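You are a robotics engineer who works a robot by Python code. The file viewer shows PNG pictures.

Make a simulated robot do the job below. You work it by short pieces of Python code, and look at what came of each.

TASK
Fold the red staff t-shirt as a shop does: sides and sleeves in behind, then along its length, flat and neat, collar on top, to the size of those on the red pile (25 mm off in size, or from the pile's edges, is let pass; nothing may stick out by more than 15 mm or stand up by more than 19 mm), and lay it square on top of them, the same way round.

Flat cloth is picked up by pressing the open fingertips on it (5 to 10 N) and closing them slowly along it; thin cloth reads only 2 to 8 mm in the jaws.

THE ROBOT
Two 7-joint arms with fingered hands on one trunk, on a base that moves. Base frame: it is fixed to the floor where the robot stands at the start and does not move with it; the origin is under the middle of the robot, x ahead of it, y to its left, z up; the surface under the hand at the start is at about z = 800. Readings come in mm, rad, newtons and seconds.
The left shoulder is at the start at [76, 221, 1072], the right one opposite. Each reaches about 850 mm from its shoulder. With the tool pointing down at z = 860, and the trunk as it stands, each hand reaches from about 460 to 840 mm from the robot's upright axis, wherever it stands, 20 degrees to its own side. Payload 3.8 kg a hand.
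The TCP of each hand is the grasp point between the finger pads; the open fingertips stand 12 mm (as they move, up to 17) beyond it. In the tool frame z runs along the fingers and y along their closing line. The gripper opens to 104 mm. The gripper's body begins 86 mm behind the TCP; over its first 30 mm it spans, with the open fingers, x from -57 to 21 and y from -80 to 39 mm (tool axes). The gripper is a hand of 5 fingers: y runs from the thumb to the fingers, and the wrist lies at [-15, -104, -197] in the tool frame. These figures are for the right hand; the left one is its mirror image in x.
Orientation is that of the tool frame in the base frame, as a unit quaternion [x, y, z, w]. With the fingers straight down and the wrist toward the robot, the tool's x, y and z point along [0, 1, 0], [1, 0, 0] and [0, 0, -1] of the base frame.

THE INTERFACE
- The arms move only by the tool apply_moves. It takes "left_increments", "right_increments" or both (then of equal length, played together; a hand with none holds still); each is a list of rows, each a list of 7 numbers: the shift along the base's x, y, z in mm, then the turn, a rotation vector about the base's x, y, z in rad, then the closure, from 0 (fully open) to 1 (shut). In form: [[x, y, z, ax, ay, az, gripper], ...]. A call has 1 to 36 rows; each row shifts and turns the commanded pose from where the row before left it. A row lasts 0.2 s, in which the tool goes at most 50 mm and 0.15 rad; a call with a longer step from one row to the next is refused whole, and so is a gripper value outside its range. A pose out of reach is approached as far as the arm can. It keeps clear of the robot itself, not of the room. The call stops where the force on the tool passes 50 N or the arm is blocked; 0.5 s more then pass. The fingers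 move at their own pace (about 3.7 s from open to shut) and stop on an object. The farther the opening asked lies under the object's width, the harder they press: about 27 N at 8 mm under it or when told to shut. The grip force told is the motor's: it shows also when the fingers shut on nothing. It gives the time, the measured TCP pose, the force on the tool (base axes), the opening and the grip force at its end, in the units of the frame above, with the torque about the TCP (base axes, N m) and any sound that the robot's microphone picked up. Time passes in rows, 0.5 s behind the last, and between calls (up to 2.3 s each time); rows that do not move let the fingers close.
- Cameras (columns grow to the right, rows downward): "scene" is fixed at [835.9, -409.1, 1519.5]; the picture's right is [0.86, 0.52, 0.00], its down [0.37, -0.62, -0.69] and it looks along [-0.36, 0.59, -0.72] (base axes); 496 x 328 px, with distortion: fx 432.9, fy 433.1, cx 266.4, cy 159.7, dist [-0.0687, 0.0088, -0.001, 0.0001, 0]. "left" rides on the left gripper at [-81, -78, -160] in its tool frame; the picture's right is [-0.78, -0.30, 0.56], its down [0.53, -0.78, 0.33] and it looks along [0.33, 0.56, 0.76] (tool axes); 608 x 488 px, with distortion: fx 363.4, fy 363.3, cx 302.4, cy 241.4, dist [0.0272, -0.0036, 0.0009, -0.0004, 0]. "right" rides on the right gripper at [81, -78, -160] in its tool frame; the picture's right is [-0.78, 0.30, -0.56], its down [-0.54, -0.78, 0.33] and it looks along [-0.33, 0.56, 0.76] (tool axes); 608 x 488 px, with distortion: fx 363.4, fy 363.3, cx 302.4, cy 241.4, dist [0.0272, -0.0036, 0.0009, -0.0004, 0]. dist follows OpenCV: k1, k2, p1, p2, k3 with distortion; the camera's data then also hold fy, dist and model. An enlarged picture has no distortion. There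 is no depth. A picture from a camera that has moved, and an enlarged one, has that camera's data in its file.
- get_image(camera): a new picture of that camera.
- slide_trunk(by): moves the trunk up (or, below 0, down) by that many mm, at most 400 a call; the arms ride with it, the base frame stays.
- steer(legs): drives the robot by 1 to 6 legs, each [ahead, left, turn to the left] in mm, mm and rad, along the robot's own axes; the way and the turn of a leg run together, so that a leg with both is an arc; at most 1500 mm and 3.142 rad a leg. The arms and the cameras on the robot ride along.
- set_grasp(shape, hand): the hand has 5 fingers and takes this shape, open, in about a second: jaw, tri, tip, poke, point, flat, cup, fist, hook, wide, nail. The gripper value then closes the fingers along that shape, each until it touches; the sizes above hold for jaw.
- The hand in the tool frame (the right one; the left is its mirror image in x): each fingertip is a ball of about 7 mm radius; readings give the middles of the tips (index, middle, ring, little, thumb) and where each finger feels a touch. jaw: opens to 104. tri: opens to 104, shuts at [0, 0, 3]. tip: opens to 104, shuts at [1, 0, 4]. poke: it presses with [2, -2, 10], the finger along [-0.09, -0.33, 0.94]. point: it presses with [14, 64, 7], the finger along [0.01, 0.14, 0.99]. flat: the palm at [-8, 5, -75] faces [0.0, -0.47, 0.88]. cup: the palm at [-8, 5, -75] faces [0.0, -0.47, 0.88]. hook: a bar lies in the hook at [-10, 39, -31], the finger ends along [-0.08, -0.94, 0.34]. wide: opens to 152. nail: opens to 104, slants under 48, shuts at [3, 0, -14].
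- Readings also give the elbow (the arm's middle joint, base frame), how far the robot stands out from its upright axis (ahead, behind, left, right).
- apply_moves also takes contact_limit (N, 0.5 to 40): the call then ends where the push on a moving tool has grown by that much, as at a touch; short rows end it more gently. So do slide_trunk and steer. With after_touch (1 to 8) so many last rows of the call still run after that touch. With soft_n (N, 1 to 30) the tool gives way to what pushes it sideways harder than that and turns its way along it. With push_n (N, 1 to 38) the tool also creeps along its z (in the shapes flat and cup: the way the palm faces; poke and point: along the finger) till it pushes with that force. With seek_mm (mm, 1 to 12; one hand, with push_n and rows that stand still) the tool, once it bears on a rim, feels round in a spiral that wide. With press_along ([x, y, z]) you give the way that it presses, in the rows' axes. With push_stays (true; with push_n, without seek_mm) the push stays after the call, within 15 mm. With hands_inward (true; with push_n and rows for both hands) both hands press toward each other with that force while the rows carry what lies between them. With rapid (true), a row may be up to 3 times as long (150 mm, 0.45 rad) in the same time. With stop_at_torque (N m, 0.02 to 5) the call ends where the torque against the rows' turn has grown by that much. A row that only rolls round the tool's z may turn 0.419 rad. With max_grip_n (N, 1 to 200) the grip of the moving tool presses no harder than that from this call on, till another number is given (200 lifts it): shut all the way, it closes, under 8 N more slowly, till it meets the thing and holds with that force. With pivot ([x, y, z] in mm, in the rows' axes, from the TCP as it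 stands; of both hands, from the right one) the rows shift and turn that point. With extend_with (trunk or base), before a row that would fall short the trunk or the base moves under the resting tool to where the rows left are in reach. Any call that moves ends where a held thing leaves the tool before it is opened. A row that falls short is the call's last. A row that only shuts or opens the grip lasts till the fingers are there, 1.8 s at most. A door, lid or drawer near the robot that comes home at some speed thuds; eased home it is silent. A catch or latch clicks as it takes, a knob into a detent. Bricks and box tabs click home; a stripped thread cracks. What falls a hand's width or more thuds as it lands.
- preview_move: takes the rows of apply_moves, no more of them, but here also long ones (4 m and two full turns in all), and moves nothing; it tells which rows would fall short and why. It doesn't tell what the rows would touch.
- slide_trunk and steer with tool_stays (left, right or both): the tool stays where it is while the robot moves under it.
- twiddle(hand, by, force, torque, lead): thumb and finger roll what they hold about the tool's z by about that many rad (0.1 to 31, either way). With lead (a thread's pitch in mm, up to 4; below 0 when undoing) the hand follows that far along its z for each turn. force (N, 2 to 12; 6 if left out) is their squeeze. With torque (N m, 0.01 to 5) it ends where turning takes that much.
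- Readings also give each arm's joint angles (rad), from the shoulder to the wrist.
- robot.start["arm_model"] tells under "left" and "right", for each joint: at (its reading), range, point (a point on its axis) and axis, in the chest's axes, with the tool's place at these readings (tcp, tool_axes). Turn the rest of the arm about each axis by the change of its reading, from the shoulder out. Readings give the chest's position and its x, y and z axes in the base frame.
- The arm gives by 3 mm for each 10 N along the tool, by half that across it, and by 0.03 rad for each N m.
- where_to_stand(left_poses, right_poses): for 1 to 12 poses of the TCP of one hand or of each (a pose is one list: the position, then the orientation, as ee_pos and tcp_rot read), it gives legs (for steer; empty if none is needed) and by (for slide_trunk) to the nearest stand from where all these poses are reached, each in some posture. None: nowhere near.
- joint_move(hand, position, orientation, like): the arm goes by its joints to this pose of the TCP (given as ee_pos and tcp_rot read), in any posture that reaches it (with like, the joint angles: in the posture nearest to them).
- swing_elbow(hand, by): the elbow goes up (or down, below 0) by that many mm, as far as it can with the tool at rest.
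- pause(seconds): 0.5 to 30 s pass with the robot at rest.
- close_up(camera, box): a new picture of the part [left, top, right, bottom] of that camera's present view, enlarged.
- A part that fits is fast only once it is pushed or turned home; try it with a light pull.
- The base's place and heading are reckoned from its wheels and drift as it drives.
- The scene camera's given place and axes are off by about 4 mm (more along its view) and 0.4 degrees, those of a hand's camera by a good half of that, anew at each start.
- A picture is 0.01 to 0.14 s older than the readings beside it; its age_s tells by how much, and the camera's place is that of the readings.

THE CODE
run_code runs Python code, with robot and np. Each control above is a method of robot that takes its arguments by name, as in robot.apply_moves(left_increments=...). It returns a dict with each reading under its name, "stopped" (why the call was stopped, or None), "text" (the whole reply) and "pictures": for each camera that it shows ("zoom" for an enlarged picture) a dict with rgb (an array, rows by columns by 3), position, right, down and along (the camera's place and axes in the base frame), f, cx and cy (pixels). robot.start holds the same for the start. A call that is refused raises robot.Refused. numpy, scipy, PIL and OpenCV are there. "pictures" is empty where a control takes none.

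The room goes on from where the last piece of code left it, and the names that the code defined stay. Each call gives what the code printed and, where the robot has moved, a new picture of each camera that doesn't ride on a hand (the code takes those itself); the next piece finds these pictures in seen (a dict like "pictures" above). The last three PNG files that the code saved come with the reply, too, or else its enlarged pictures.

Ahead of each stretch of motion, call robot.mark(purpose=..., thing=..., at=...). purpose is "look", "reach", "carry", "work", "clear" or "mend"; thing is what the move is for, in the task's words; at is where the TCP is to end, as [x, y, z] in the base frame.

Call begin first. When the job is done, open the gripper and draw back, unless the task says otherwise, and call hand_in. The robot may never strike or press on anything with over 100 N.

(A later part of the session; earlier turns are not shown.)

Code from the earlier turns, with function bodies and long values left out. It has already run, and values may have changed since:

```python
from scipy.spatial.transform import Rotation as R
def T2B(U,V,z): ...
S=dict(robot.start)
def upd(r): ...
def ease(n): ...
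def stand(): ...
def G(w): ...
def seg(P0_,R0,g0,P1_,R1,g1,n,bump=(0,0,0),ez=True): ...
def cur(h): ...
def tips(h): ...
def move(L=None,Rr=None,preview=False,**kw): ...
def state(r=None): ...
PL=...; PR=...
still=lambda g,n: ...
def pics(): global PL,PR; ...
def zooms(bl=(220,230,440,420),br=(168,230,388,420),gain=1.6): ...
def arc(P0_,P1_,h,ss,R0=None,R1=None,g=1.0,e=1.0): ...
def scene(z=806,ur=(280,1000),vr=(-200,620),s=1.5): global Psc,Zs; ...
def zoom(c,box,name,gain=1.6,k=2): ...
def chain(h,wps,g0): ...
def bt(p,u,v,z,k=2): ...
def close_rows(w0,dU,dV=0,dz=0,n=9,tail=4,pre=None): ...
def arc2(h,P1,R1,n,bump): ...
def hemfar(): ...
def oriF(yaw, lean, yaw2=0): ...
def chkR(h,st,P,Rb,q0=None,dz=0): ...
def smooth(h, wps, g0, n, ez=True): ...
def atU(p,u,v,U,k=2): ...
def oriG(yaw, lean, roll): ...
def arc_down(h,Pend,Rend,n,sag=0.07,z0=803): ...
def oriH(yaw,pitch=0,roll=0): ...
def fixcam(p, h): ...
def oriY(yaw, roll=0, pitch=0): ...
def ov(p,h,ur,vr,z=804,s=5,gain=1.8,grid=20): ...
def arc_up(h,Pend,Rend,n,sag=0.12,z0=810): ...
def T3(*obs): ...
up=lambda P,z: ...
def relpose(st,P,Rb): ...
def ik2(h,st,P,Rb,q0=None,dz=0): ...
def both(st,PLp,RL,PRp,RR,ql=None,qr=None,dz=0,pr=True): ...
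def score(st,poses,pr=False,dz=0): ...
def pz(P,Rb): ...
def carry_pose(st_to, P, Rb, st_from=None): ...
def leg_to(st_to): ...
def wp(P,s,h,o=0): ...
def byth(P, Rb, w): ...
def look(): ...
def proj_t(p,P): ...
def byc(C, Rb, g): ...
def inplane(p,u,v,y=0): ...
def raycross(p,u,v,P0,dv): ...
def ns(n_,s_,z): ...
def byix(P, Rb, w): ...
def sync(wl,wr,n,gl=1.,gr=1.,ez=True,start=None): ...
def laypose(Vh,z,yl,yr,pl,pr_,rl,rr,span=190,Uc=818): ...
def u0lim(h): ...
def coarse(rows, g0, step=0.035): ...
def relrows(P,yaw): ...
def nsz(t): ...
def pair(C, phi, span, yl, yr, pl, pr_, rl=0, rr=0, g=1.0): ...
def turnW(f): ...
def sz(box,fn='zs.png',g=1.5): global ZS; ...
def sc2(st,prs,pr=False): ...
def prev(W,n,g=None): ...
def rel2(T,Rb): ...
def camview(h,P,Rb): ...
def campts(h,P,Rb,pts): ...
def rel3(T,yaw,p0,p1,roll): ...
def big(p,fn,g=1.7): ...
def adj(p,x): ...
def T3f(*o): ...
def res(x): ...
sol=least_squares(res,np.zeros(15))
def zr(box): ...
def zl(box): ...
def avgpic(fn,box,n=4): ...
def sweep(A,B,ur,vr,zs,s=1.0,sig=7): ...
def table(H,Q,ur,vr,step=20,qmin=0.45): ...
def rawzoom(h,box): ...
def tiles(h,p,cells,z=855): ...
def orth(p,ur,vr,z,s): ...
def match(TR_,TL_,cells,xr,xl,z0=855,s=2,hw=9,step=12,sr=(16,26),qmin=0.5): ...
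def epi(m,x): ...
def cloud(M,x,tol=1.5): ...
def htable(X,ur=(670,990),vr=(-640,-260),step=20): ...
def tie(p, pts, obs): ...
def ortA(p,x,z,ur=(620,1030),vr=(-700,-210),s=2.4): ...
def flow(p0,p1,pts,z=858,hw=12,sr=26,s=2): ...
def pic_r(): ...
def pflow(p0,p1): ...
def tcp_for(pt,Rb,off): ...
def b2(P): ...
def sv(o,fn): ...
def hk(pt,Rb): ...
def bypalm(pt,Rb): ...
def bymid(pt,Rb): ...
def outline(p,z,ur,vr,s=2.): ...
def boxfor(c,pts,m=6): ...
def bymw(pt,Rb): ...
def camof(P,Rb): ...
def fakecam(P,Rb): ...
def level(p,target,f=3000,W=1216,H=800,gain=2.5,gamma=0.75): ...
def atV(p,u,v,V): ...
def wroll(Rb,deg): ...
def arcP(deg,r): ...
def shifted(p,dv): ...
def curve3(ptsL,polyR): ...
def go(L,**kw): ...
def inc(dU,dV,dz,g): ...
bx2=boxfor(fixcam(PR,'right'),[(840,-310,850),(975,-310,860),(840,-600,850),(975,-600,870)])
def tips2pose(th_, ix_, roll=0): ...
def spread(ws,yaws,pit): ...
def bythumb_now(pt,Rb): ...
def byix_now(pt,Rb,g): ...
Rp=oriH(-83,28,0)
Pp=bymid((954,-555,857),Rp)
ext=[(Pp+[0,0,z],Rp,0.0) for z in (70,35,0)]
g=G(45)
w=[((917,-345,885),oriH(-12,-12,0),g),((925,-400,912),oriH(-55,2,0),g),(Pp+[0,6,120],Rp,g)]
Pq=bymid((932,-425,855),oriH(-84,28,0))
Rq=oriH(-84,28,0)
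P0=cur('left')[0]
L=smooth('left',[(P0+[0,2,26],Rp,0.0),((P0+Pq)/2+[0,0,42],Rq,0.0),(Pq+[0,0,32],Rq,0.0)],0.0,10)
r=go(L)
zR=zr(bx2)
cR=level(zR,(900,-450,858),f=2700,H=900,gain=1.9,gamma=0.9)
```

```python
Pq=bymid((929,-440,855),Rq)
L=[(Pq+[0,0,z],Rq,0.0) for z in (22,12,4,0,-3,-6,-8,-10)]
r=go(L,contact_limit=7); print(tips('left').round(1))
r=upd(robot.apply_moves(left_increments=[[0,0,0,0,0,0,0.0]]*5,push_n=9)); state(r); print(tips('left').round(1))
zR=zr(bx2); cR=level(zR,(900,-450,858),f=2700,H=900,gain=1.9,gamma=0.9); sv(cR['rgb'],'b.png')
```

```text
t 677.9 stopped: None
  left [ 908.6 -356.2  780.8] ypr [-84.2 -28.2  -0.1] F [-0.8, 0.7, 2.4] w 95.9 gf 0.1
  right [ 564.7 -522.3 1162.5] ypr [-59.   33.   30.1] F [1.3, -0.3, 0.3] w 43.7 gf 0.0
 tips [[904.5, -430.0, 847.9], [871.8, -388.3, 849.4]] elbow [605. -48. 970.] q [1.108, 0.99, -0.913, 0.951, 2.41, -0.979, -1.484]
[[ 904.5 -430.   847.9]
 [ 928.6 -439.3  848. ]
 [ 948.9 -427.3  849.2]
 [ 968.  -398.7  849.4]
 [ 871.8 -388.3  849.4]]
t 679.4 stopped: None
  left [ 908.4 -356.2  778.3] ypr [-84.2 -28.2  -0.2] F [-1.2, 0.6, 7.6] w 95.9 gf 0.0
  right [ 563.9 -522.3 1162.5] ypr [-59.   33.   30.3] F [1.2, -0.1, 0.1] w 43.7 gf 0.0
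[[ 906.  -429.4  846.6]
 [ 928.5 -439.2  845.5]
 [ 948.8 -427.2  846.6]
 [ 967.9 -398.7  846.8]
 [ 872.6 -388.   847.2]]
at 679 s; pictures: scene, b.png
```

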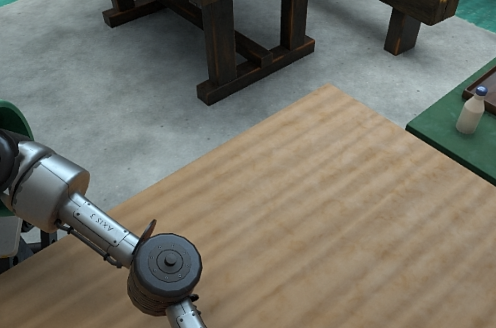

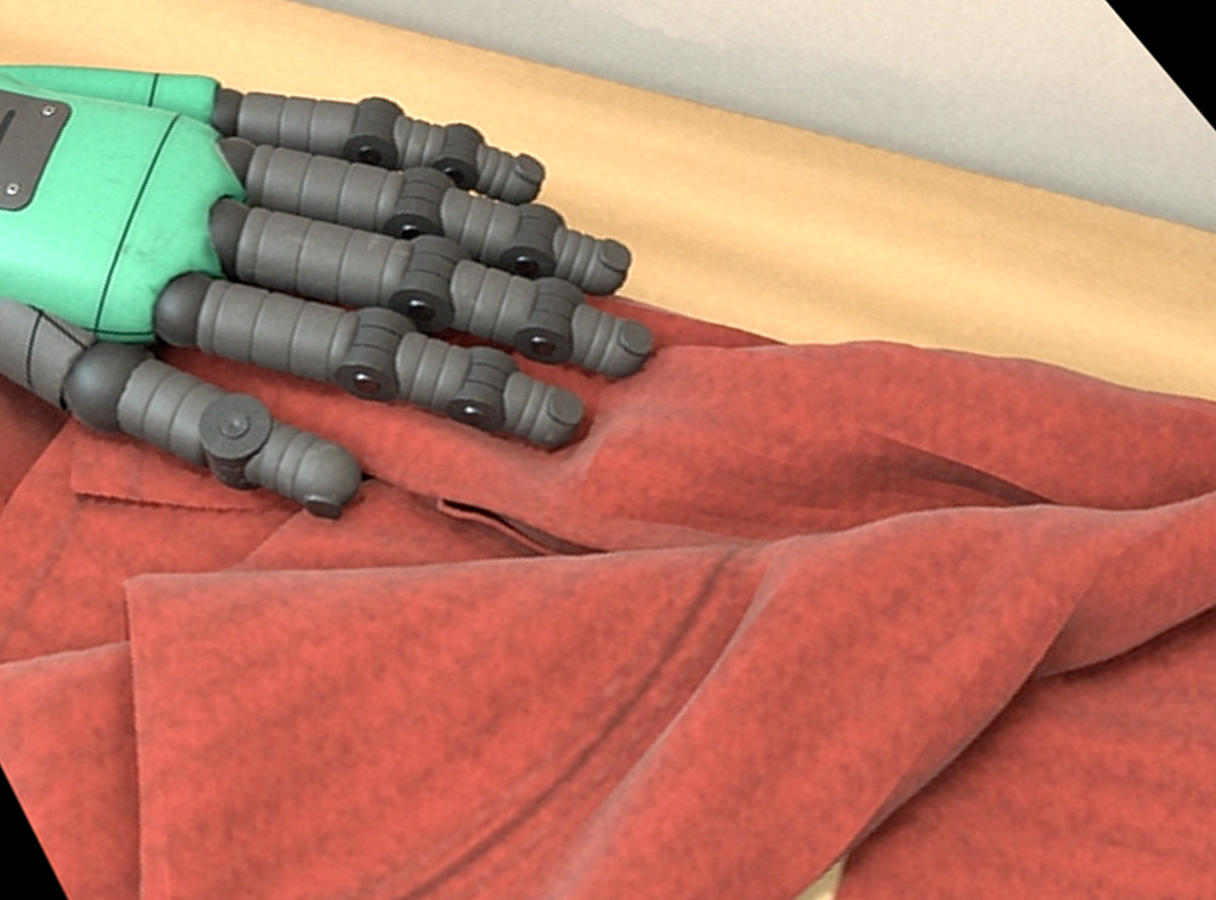

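```python
Rq=oriH(-82,28,0); Pn=bymid((938,-527,855),Rq)
robot.mark(purpose='work',thing='red staff t-shirt: pat the middle of the far flap',at=b2(Pn+[0,0,-9]))
P0=cur('left')[0]
L=smooth('left',[(P0+[0,0,28],Rq,0.0),((P0+Pn)/2+[0,0,42],Rq,0.0),(Pn+[0,0,26],Rq,0.0),(Pn+[0,0,6],Rq,0.0)],0.0,13)
r=go(L)
if r:
    L=[(Pn+[0,0,z],Rq,0.0) for z in (1,-3,-6,-8,-10,-12)]
    r=go(L,contact_limit=7)
    r=upd(robot.apply_moves(left_increments=[[0,0,0,0,0,0,0.0]]*5,push_n=9)); state(r); print(tips('left').round(1))
    zR=zr(bx2); cR=level(zR,(900,-450,858),f=2700,H=900,gain=1.9,gamma=0.9); sv(cR['rgb'],'b.png')
```

```text
t 682.5 stopped: None
  left [ 915.2 -444.   791.6] ypr [-82.  -27.7   0.3] F [-0.7, 0.7, 1.6] w 95.9 gf 0.0
  right [ 565.  -522.5 1162.4] ypr [-59.   33.   30.1] F [1.1, -0.3, -0.6] w 43.7 gf 0.0
 tips [[915.4, -518.0, 859.3], [878.6, -477.4, 859.5]] elbow [621. -98. 968.] q [1.234, 0.831, -0.984, 0.915, 2.272, -0.85, -1.332]
t 684.3 stopped: None
  left [ 914.5 -445.   780.8] ypr [-81.7 -28.1  -0.3] F [-0.4, 0.6, 6.1] w 95.9 gf 0.1
  right [ 564.4 -522.1 1162.5] ypr [-59.   33.   30.1] F [1.3, -0.6, -0.2] w 43.7 gf 0.0
 tips [[913.7, -518.9, 848.2], [879.2, -477.9, 849.6]] elbow [ 620. -105.  962.] q [1.218, 0.803, -0.967, 0.871, 2.283, -0.864, -1.365]
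t 685.8 stopped: None
  left [ 914.5 -444.8  779.8] ypr [-81.7 -28.1  -0.4] F [0.1, 0.6, 9.8] w 0.0 gf 0.0
  right [ 564.  -522.  1162.6] ypr [-59.   33.   30.1] F [1.0, -0.5, -0.3] w 43.7 gf 0.0
[[ 914.7 -517.9  843.9]
 [ 937.8 -526.7  847.3]
 [ 958.  -514.2  847.9]
 [ 976.  -484.9  848. ]
 [ 883.8 -477.7  849.5]]
at 686 s; pictures: scene, b.png
```

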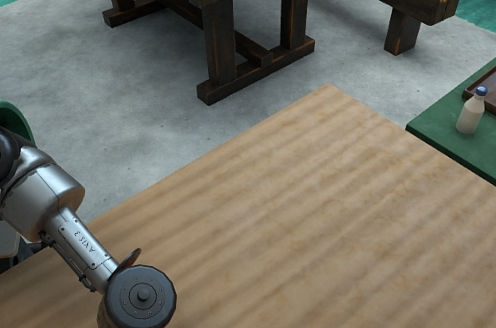

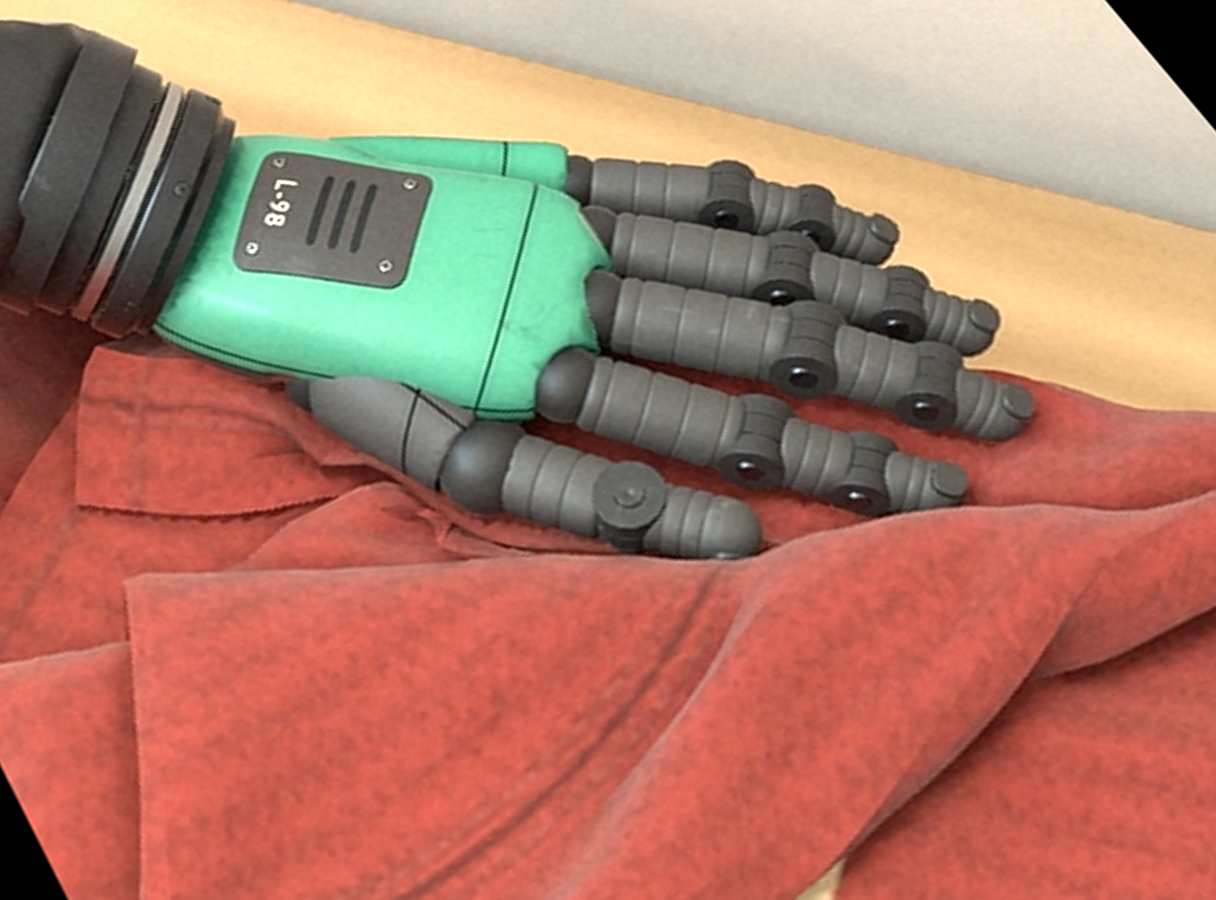

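```python
robot.mark(purpose='mend',thing='red staff t-shirt: turned-back shoulder corner',at=b2((765,-335,995)))
P0=cur('left')[0]
L=smooth('left',[(P0+[0,0,45],Rq,0.0),((870,-410,915),oriH(-74,20,0),0.0),((765,-335,995),oriH(-52,6,0),0.0)],0.0,15)
r=go(L)
if r:
    r=upd(robot.set_grasp(shape='tip',hand='left'))
    pics(); big(PL,'a.png',1.9)
    p=pic_r(); sv(ortA(p,sol.x[:6],852,ur=(640,1040),vr=(-690,-230),s=2.4),'b.png')
    cells=[(u,u+70,v,v+80) for u in (690,760,830,900) for v in (-630,-550,-470,-390)]
    TR_=tiles('right',fixcam(PR,'right'),cells); TL_=[]; cs=[]; TR2=[]
    pl=fixcam(PL,'left')
    for c_,t_ in zip(cells,TR_):
        try: TL_+=tiles('left',pl,[c_]); cs.append(c_); TR2.append(t_)
        except Exception as e: pass
    M=match(TR2,TL_,cs,sol.x[:6],np.zeros(6),z0=860,hw=7,step=7,qmin=0.55,sr=(22,30))
    X=cloud(M,np.r_[sol.x[:6],np.zeros(6)],tol=1.5); print(len(M),len(X)); htable(X,ur=(680,980),vr=(-640,-300),step=20)
```

```text
t 689.6 stopped: None
  left [ 764.6 -334.6  989.7] ypr [-52.1  -5.9   0.4] F [-0.1, 0.4, 0.5] w 0.0 gf 0.1
  right [ 564.9 -522.1 1162.5] ypr [-59.   33.   30.1] F [0.9, -0.1, 0.2] w 43.7 gf 0.1
 tips [[813.1, -414.5, 1023.9], [763.3, -399.9, 1041.7]] elbow [ 560.   53. 1076.] q [1.648, 1.48, -1.086, 2.059, 1.491, -1.152, 0.307]
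1246 858
     -310 -330 -350 -370 -390 -410 -430 -450 -470 -490 -510 -530 -550 -570 -590 -610 -630
 970    .    .    .    .    .    .    .    .    .    .    .    .    .  822    .    .    .
 950    .    .    .    .    .    .    .    .    .    .    .    .    .  826  824    .    .
 930    .    .    .    .  872  872  871    .  877  878  877  875  821    .  875  871    .
 910    .    .    .  870  871  870  869  872  874  863  867  873    .    .  878    .    .
 890    .    .  870  870  868  869  868  867  864  862    .  889    .  872  868    .    .
 870    .    .  856  859  858  859  864  865  881  880  890  888  877  868  870    .    .
 850  834    .  853  852  858  859    .  882  881  890  889  886  859  860  865    .    .
 830    .  853  852    .    .  886  884  882  873  888  882  883  859  858  860  864    .
 810    .  867  851  880    .  886  881  872  871  886  880  862  859  858  861  866    .
 790    .  872  876  880    .  887  873  870  870  885  861  862  862  866  868  867    .
 770  866  867  868  878  878  886  875  873  878  884  862  862  864  865  869  869    .
 750  860  866  867  867  877  882  876  875    .  868  866  864  865  865  866  866  839
 730  861  866  867  867  872  877  878  886  867  868  869  869  868  866  865  865  839
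 710  862  866  867  867  869  875  872  866  868  871  873  873  871  869  866  865    .
 690  862  865  867  865  871  879  879  866  867  868  868  873  857  850    .  861    .
median 868.1 pct [855.1 865.  874.3 886.7 889.6]
at 690 s; pictures: scene, h.png, a.png, b.png
```

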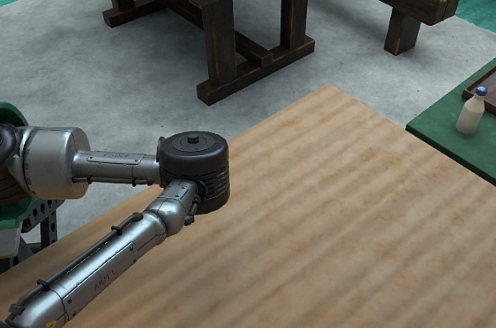

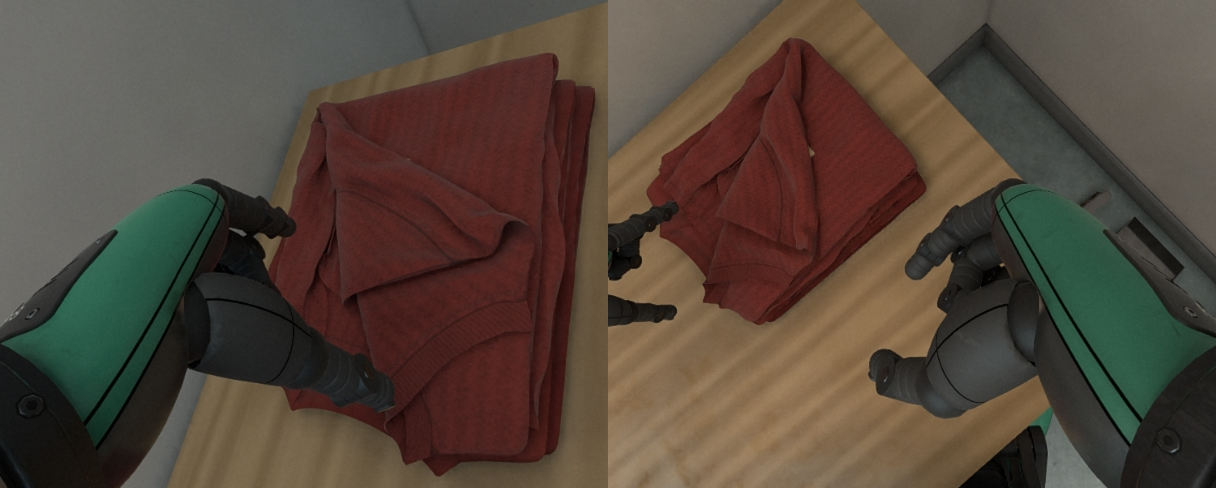

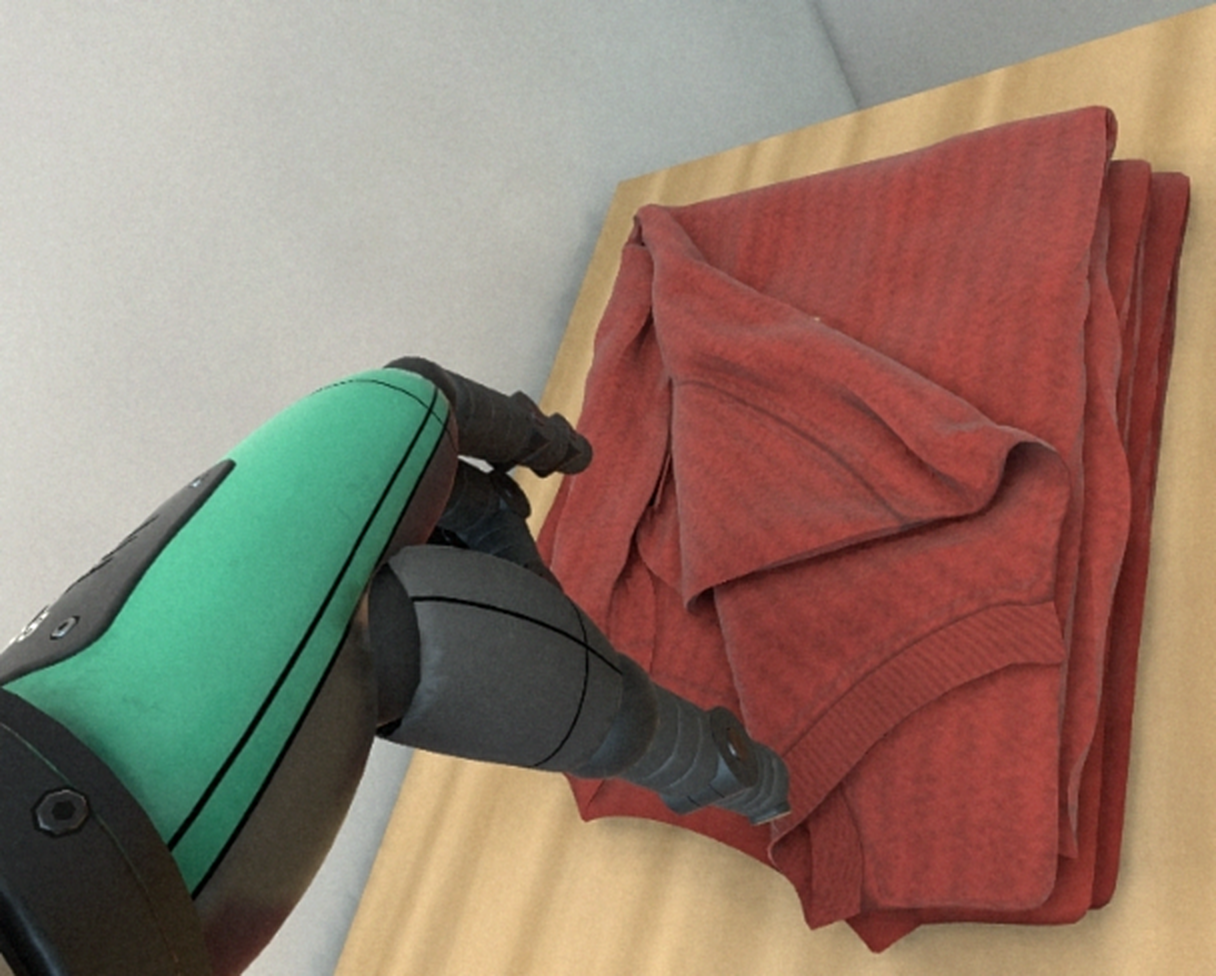

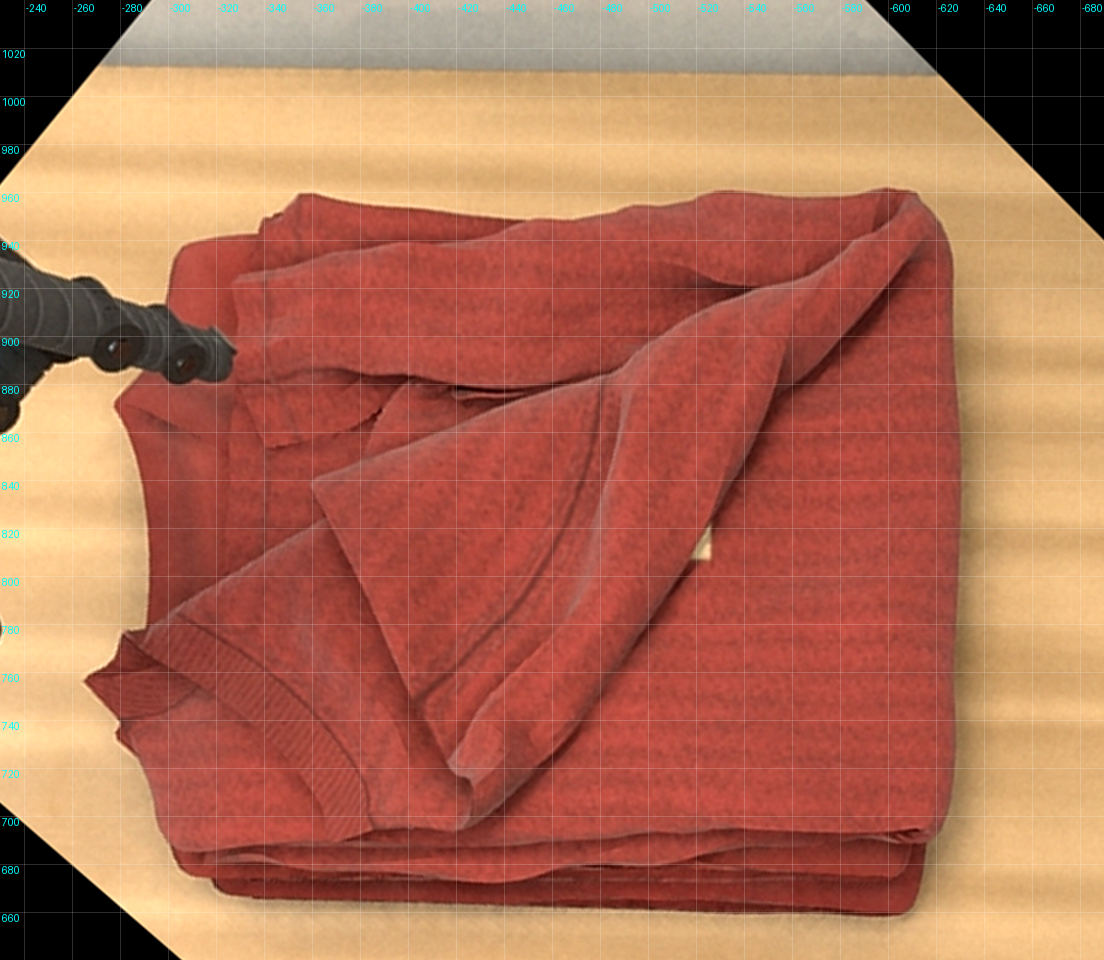

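```python
print(sol.x.round(2))
tcells=[(590,650,-620,-540),(590,650,-540,-460),(590,650,-460,-380),(590,650,-380,-300),(700,780,-250,-180),(700,790,-735,-690),(800,900,-735,-700)]
def both(cells,z):
    A=[];B=[];C=[]
    pr=fixcam(PR,'right'); pl=fixcam(PL,'left')
    for c_ in cells:
        try:
            a_=tiles('right',pr,[c_],z); b_=tiles('left',pl,[c_],z); A+=a_; B+=b_; C.append(c_)
        except Exception as e: pass
    return A,B,C
A_,B_,C_=both(tcells,798)
MT=match(A_,B_,C_,sol.x[:6],np.zeros(6),z0=798,hw=12,step=10,qmin=0.6,sr=(14,14))
XT=np.array([T3f((adj(m[0],sol.x[:6]),*m[1]),(m[2],*m[3]))[0] for m in MT]); print(len(MT),np.percentile(XT[:,2],[10,25,50,75,90]) if len(MT) else None)
print(np.round(np.percentile([epi(m,np.r_[sol.x[:6],np.zeros(6)]) for m in M],[10,25,50,75,90]),2))
```

```text
[ 0.32  0.3  -0.31  2.23 -0.56 -0.44  1.5  -0.08  0.05 -2.23  0.56  0.19
  2.46 -6.51 -0.86]
0 None
[-7.54 -6.08 -5.26 -4.41  2.07]
at 690 s; pictures: 1453_zoom.png, 1454_zoom.png, 1455_zoom.png
```

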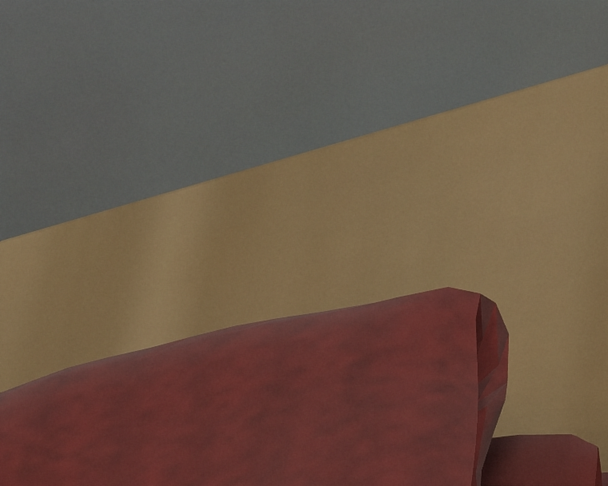

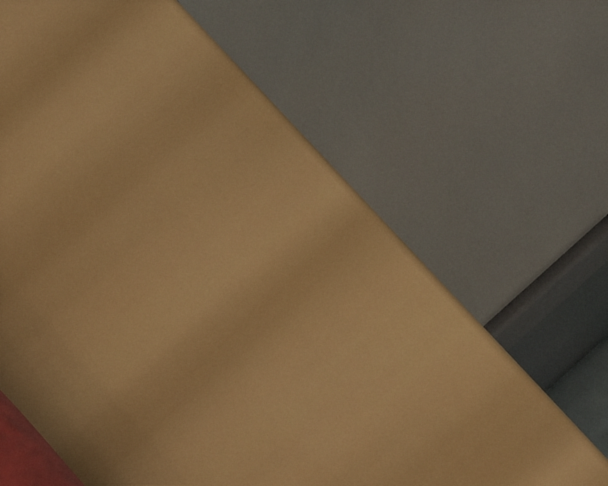

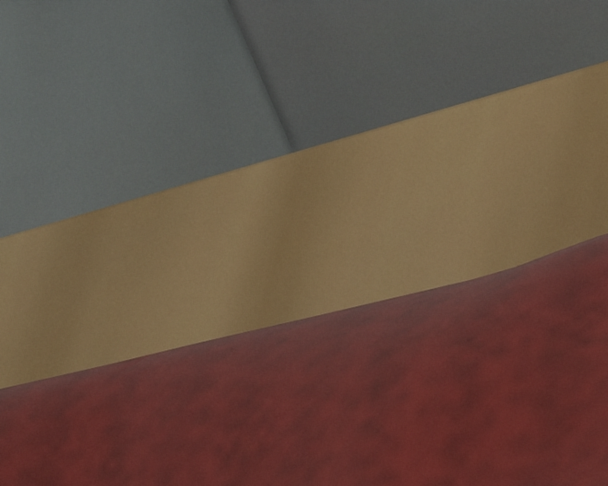

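```python
pts=[(675,-380,870),(770,-380,870),(675,-480,870),(770,-480,880)]
zL=rawzoom('left',boxfor(fixcam(PL,'left'),pts)); cL=level(zL,(715,-428,875),f=3200,H=900,gain=2.2); sv(cL['rgb'],'c.png')
zR=zr(boxfor(fixcam(PR,'right'),pts)); cR=level(zR,(715,-428,875),f=5600,H=900,gain=2.0,gamma=0.85); sv(cR['rgb'],'b.png')
```

```text
at 690 s; pictures: c.png, b.png
```

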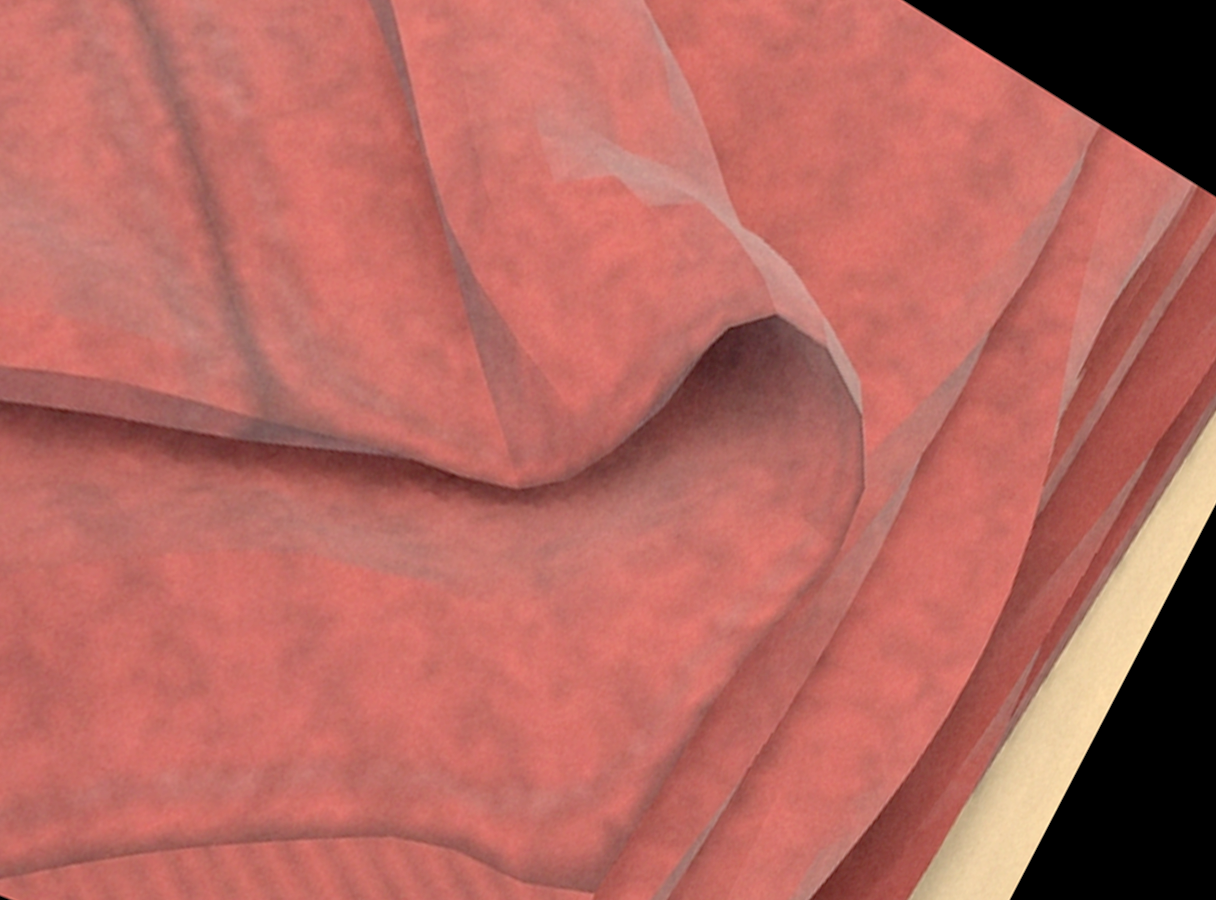

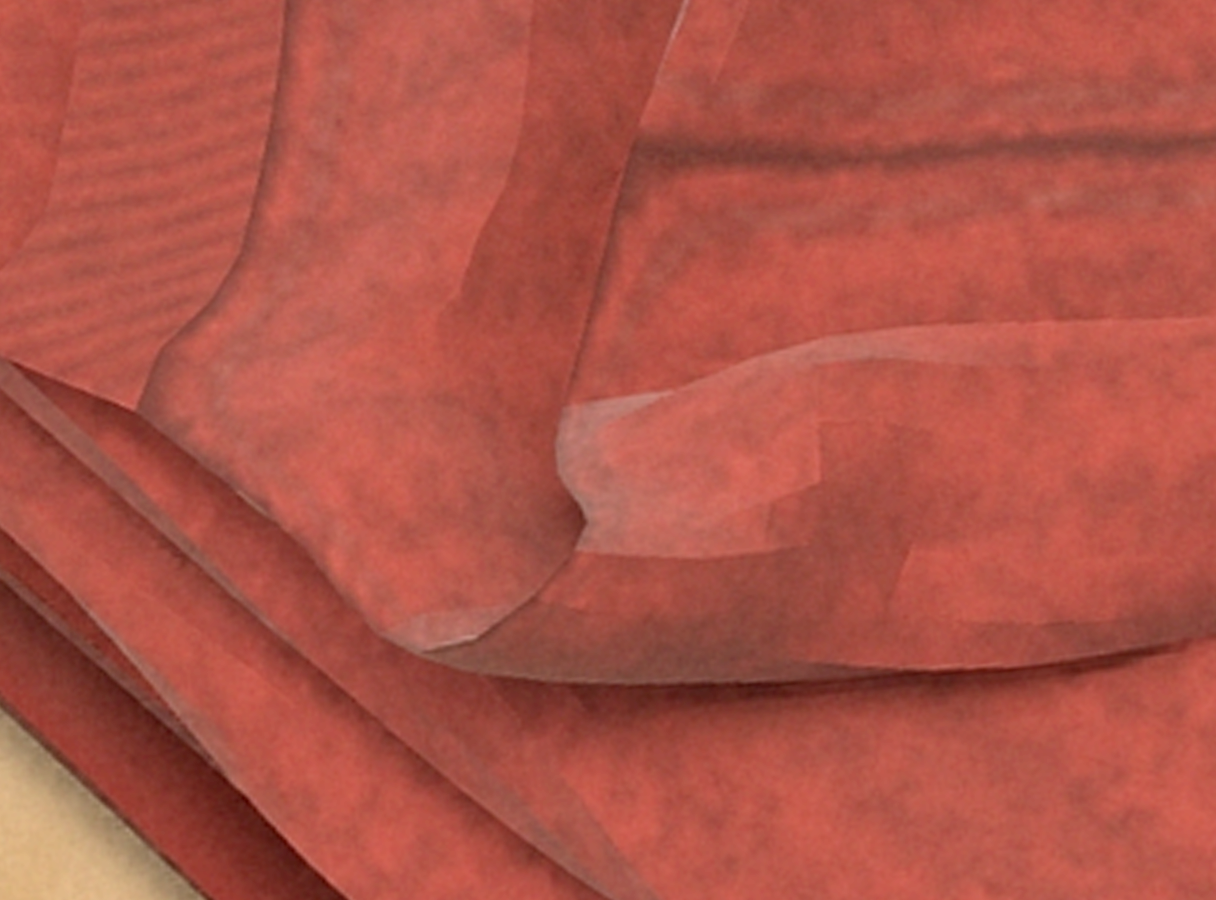

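```python
cRs=shifted(cR,(-4.5,3,-2.5))
for n_,a,b in [('collar seam end',(595,890),(137,410)),('armhole',(260,420),(632,150)),('top kink',(775,315),(587,523)),('top2',(727,328),(557,460)),('side kink',(861,415),(477,638)),('corner',(863,485),(420,650))]:
    print(n_,T3((cL,*a),(cRs,*b)),bt(cRs,*b,868,1))
curve3([(700,715),(800,600),(845,545),(863,480),(861,415),(826,345),(775,315),(727,328)],[(137,410),(272,520),(385,635),(420,650),(477,638),(540,592),(577,550),(587,523),(557,460),(562,408)])
curve3([(518,488),(420,460)],[(562,408),(590,310),(632,150)])
zz=X[(X[:,0]>680)&(X[:,0]<790)&(X[:,1]<-400)&(X[:,1]>-520)]
htable(zz-[4.5,-3,8],ur=(675,785),vr=(-510,-395),step=10)
print('outer outline of roll', [bt(cRs,u,v,z,1).tolist() for u,v,z in [(480,672,866),(620,685,866),(800,672,868),(1000,665,868),(1200,640,868)]])
print('chest edge',[bt(cRs,u,v,857,1).tolist() for u,v in [(0,380),(200,555),(400,720),(610,895)]])
```

```text
collar seam end (array([ 688.9, -390.4,  873.3]), array([4.8, 4.8])) [ 685.3 -388.6  868. ]
armhole (array([ 735.4, -409.3,  885.1]), array([5., 5.])) [ 736.  -404.9  868. ]
top kink (array([ 699.6, -435.4,  899.7]), array([3.2, 3.2])) [ 705.1 -427.2  868. ]
top2 (array([ 701.4, -430.4,  903.1]), array([3.4, 3.4])) [ 707.9 -421.   868. ]
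side kink (array([ 688.5, -433.9,  893. ]), array([4.5, 4.5])) [ 690.  -427.4  868. ]
corner (array([ 685.5, -429.9,  888.8]), array([4.7, 4.7])) [ 685.6 -424.3  868. ]
(700, 715) -> [ 700.2 -421.5  842.7] err 0.03 R px [509. 614.]
(800, 600) -> [ 693.6 -427.6  866.6] err 0.05 R px [506. 617.]
(845, 545) -> [ 691.  -430.2  876.8] err 0.05 R px [506. 617.]
(863, 480) -> [ 691.2 -432.8  885.3] err 0.03 R px [527. 602.]
(861, 415) -> [ 693.1 -434.8  892.6] err 0.0 R px [558. 572.]
(826, 345) -> [ 696.5 -433.1  904.8] err 0.01 R px [568. 482.]
(775, 315) -> [ 699.7 -429.9  911.3] err 0.35 R px [562. 408.]
(727, 328) -> [ 702.2 -428.7  907.1] err 1.6 R px [562. 408.]
(518, 488) -> [ 717.6 -416.8  883.4] err 0.01 R px [594. 296.]
(420, 460) -> [ 725.4 -413.   887.4] err 0.01 R px [620. 194.]
     -405 -415 -425 -435 -445 -455 -465 -475 -485 -495 -505
 775  879    .  867  865  863  862    .    .  877    .    .
 765  878    .  868  867  865  864    .  876  876    .    .
 755  878    .  868  867  866  865    .  876    .  858  858
 745    .  874  868  867  877  857    .    .  861  860  859
 735  867  870  867  872  877  857    .    .  860  860  860
 725  867  869    .  878  878    .    .  859  859  860  861
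 715  868  864  862  878  878  818    .  860  861  862  863
 705  867    .    .    .    .    .    .  862  863  864  865
 695  870  871    .    .    .  858    .  860  862  864  863
 685  871  872  870    .    .    .    .    .    .    .    .
median 864.6 pct [856.4 860.3 869.  878.2 879.4]
outer outline of roll [[688.3, -429.3, 866.0], [696.0, -439.7, 866.0], [707.5, -451.5, 868.0], [720.3, -464.6, 868.0], [734.5, -476.6, 868.0]]
chest edge [[681.3, -373.1, 857.0], [681.3, -399.6, 857.0], [682.0, -424.7, 857.0], [682.5, -450.7, 857.0]]
at 690 s; pictures: none, as the robot has not moved
```

```python
def arc_path(Pa,Ra,Pb,Rb_,g,n,hfrac=0.8):
    Pa,Pb=np.array(Pa,float),np.array(Pb,float); r_=np.linalg.norm((Pb-Pa)[:2])/2
    from scipy.spatial.transform import Slerp
    sl=Slerp([0,1],R.concatenate([Ra,Rb_])); out=[]
    for s in ease(n)[1:]:
        a=np.pi*s; f=(1-np.cos(a))/2; P=Pa+(Pb-Pa)*f; P[2]+=hfrac*r_*np.sin(a); out.append((P,sl(float(np.clip(s,0,1))),g))
    return out
for yaw,rl in [(15,-20),(10,-20),(22,-20),(15,-10)]:
    Rg=oriH(yaw,0,rl)
    L=smooth('left',[((725,-400,950),oriH(-15,2,rl*0.5),G(55)),((704,-443,905),Rg,G(25))],0.0,17)
    ext=[((704,-443,870),Rg,G(25))]
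    print(yaw,rl,move(L+ext,preview=True)[:260])
    for Re in [(5,-22,-20),(10,-25,-25)]:
        A=[((725,-400,950),oriH(-15,2,rl*0.5),G(55)),((704,-443,905),Rg,G(25))]+ext+arc_path((712,-441,872),Rg,(945,-325,872),oriH(*Re),1.0,16)
        print('   ',Re,move(A,preview=True)[:260])
```

```text
15 -20 every row is in reach
    (5, -22, -20) every row is in reach
    (10, -25, -25) every row is in reach
10 -20 every row is in reach
    (5, -22, -20) every row is in reach
    (10, -25, -25) every row is in reach
22 -20 every row is in reach
    (5, -22, -20) every row is in reach
    (10, -25, -25) every row is in reach
15 -10 every row is in reach
    (5, -22, -20) every row is in reach
    (10, -25, -25) every row is in reach
at 690 s; pictures: scene
```

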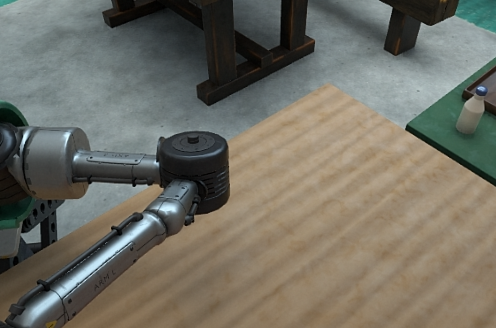

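```python
robot.mark(purpose='reach',thing='red staff t-shirt: turned-back shoulder corner',at=b2((704,-443,905)))
Rg=oriH(22,0,-20)
L=smooth('left',[((725,-400,950),oriH(-12,2,-10),G(58)),((704,-443,906),Rg,G(26))],0.0,17)
L=[(P,R_,G(max(26,104-5.6*(i+1)))) for i,(P,R_,g_) in enumerate(L)]
r=go(L)
if r:
    pics()
    pts=[(670,-395,870),(760,-395,870),(670,-490,870),(760,-490,880)]
    b=boxfor(fixcam(PL,'left'),pts); b=[max(b[0],0),max(b[1],0),min(b[2],608),min(b[3],488)]
    zL=rawzoom('left',b); cL=level(zL,(708,-440,880),f=1900,H=900,gain=2.2); sv(cL['rgb'],'c.png')
    zR=zr(boxfor(fixcam(PR,'right'),pts)); cR=level(zR,(715,-428,875),f=5600,H=900,gain=2.0,gamma=0.85); sv(cR['rgb'],'b.png')
```

```text
t 694.4 stopped: None
  left [ 703.5 -442.8  906. ] ypr [ 21.8  -0.2 -20.2] F [-0.2, 0.7, 0.7] w 25.0 gf 0.1
  right [ 565.1 -522.4 1162.3] ypr [-59.   33.   30.1] F [1.1, -0.1, 0.2] w 43.7 gf 0.0
 tips [[719.9, -438.4, 902.3], [686.5, -450.0, 904.4]] elbow [ 633.  -85. 1036.] q [1.585, 0.932, -1.293, 2.189, 0.785, -1.836, 2.182]
at 694 s; pictures: scene, h.png, c.png, b.png
```

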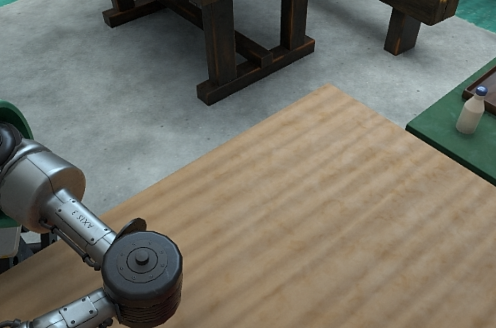

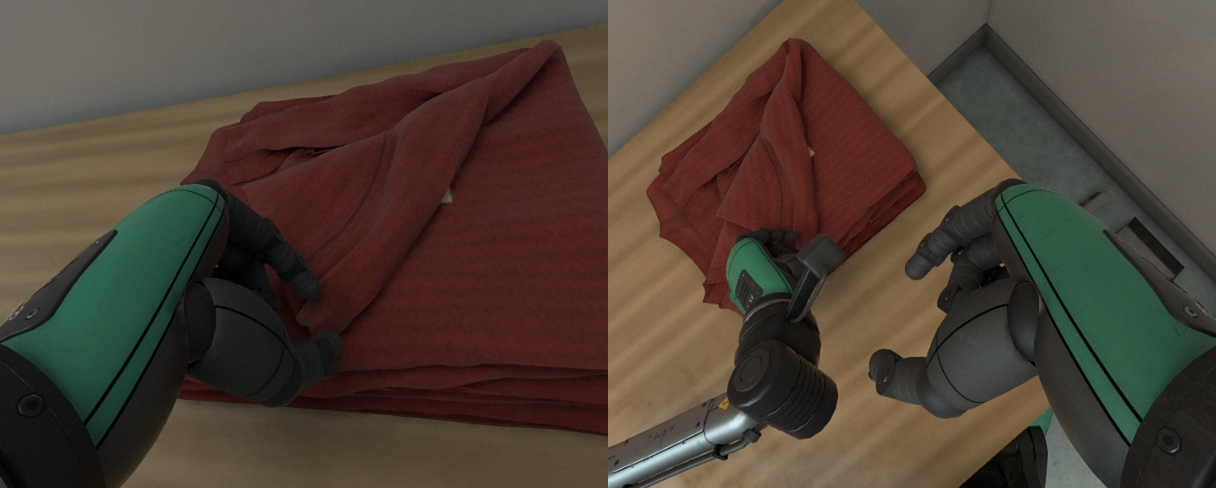

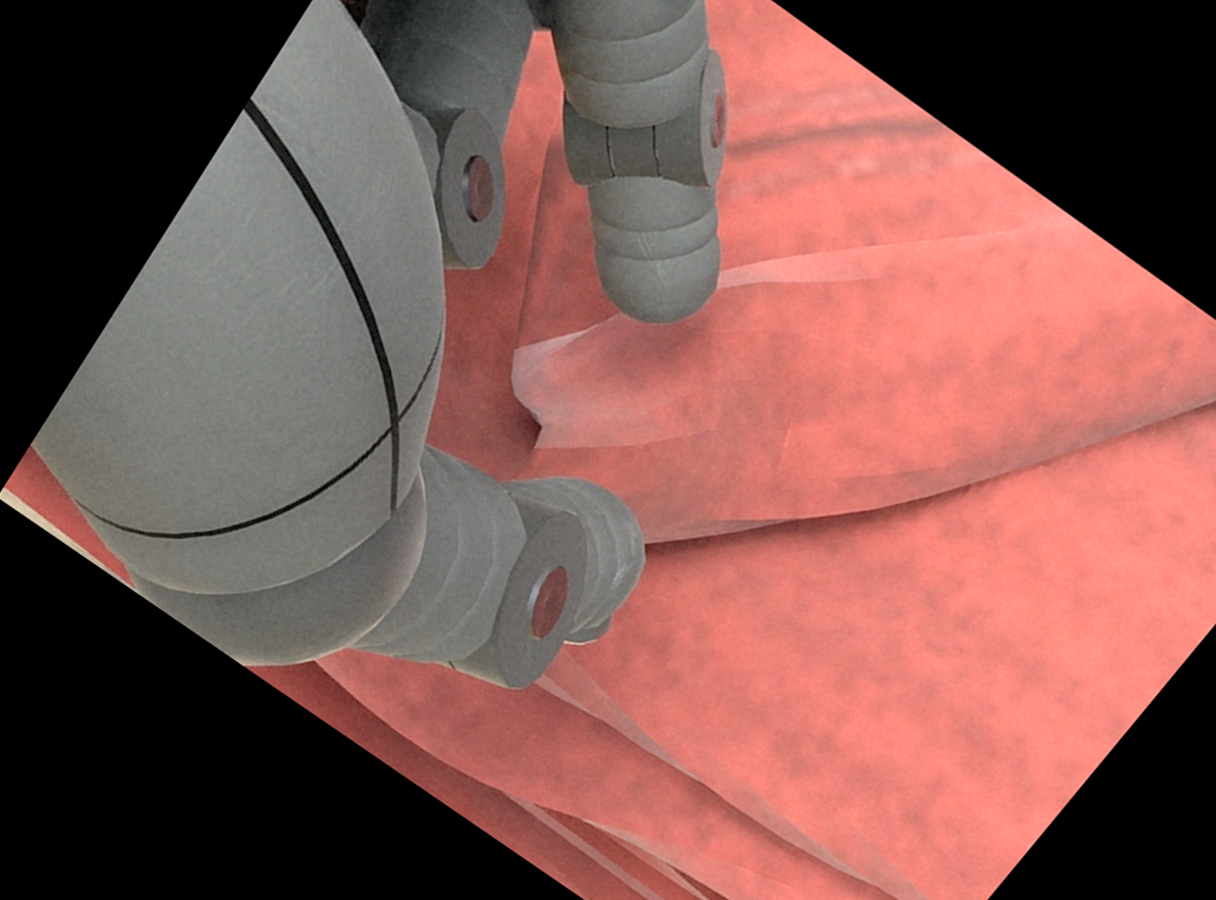

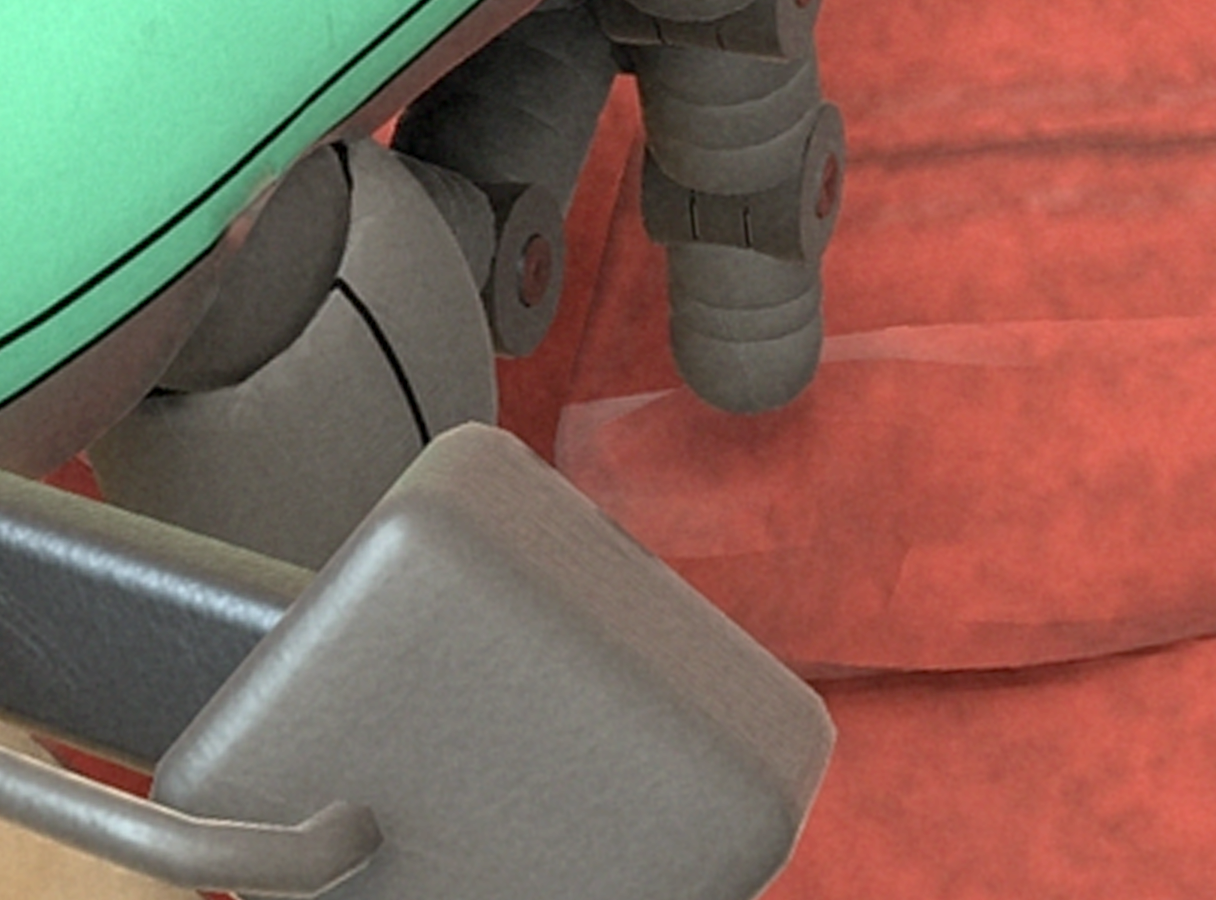

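```python
cRs=shifted(cR,(-4.5,3,-2.5)); tp=tips('left')
print('pred index',proj_t(cRs,tp[0]),'obs (747,340)')
cRt=tie(cR,[tp[0]],[(747,340)])
for z in (884,872,864): print(z,'R',proj_t(cRt,[*tp[0][:2],z]),proj_t(cRt,[*tp[4][:2],z]),'L',proj_t(cL,[*tp[0][:2],z]),proj_t(cL,[*tp[4][:2],z]))
print('L pred tips',proj_t(cL,tp[0]),proj_t(cL,tp[4]))
print('roll outer',[bt(cRt,u,v,z,1).tolist() for u,v,z in [(420,650,875),(480,672,868),(620,685,868),(800,672,868),(1000,665,868)]])
print('roll inner',[bt(cRt,u,v,z,1).tolist() for u,v,z in [(562,408,885),(680,387,882),(830,337,878),(1000,322,876)]])
print('rim',[bt(cRt,u,v,z,1).tolist() for u,v,z in [(587,523,886),(590,310,869),(632,150,871)]])
```

```text
pred index [795. 346.] obs (747,340)
shift [-2.6 -0.8 -1.1]
884 R [742. 419.] [588. 760.] L [657. 354.] [565. 631.]
872 R [739. 467.] [588. 803.] L [655. 397.] [567. 663.]
864 R [738. 498.] [589. 830.] L [654. 423.] [568. 682.]
L pred tips [662. 279.] [561. 569.]
roll outer [[686.2, -429.6, 875.0], [690.0, -433.3, 868.0], [697.7, -443.6, 868.0], [709.8, -455.0, 868.0], [722.6, -468.1, 868.0]]
roll inner [[709.4, -426.0, 885.0], [719.0, -431.7, 882.0], [733.2, -437.5, 878.0], [745.6, -447.6, 876.0]]
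rim [[702.4, -435.4, 886.0], [723.2, -416.7, 869.0], [737.4, -409.2, 871.0]]
at 694 s; pictures: none, as the robot has not moved
```

```python
robot.mark(purpose='reach',thing='red staff t-shirt: turned-back shoulder corner',at=b2((717,-444,869)))
ixo=cur('left')[1].inv().apply(T2B(*(tips('left')[0]-cur('left')[0])))
L=[byix_now((u,v,z),Rg,G(26)) for u,v,z in [(722,-439.5,897),(725,-441,887),(726,-441,877),(726,-441,870),(726,-441,866),(726,-441,864)]]
r=go(L)
print(S['left_force'])
pics(); b=boxfor(fixcam(PL,'left'),pts); b=[max(b[0],0),max(b[1],0),min(b[2],608),min(b[3],488)]
zL=rawzoom('left',b); cL=level(zL,(708,-445,868),f=1900,H=900,gain=2.2); sv(cL['rgb'],'c.png')
```

```text
t 696.1 stopped: None
  left [ 710.1 -444.7  868. ] ypr [ 21.9  -0.  -19.6] F [0.0, 0.3, 1.8] w 27.4 gf 0.1
  right [ 565.1 -522.3 1162.3] ypr [-59.   33.   30.1] F [1.0, -0.2, 0.1] w 43.7 gf 0.1
 tips [[729.6, -438.5, 863.7], [690.6, -453.7, 864.6]] elbow [ 631.  -85. 1022.] q [1.517, 0.929, -1.337, 2.155, 0.709, -1.775, 2.194]
[0.0, 0.3, 1.8]
at 696 s; pictures: scene, h.png, c.png
```

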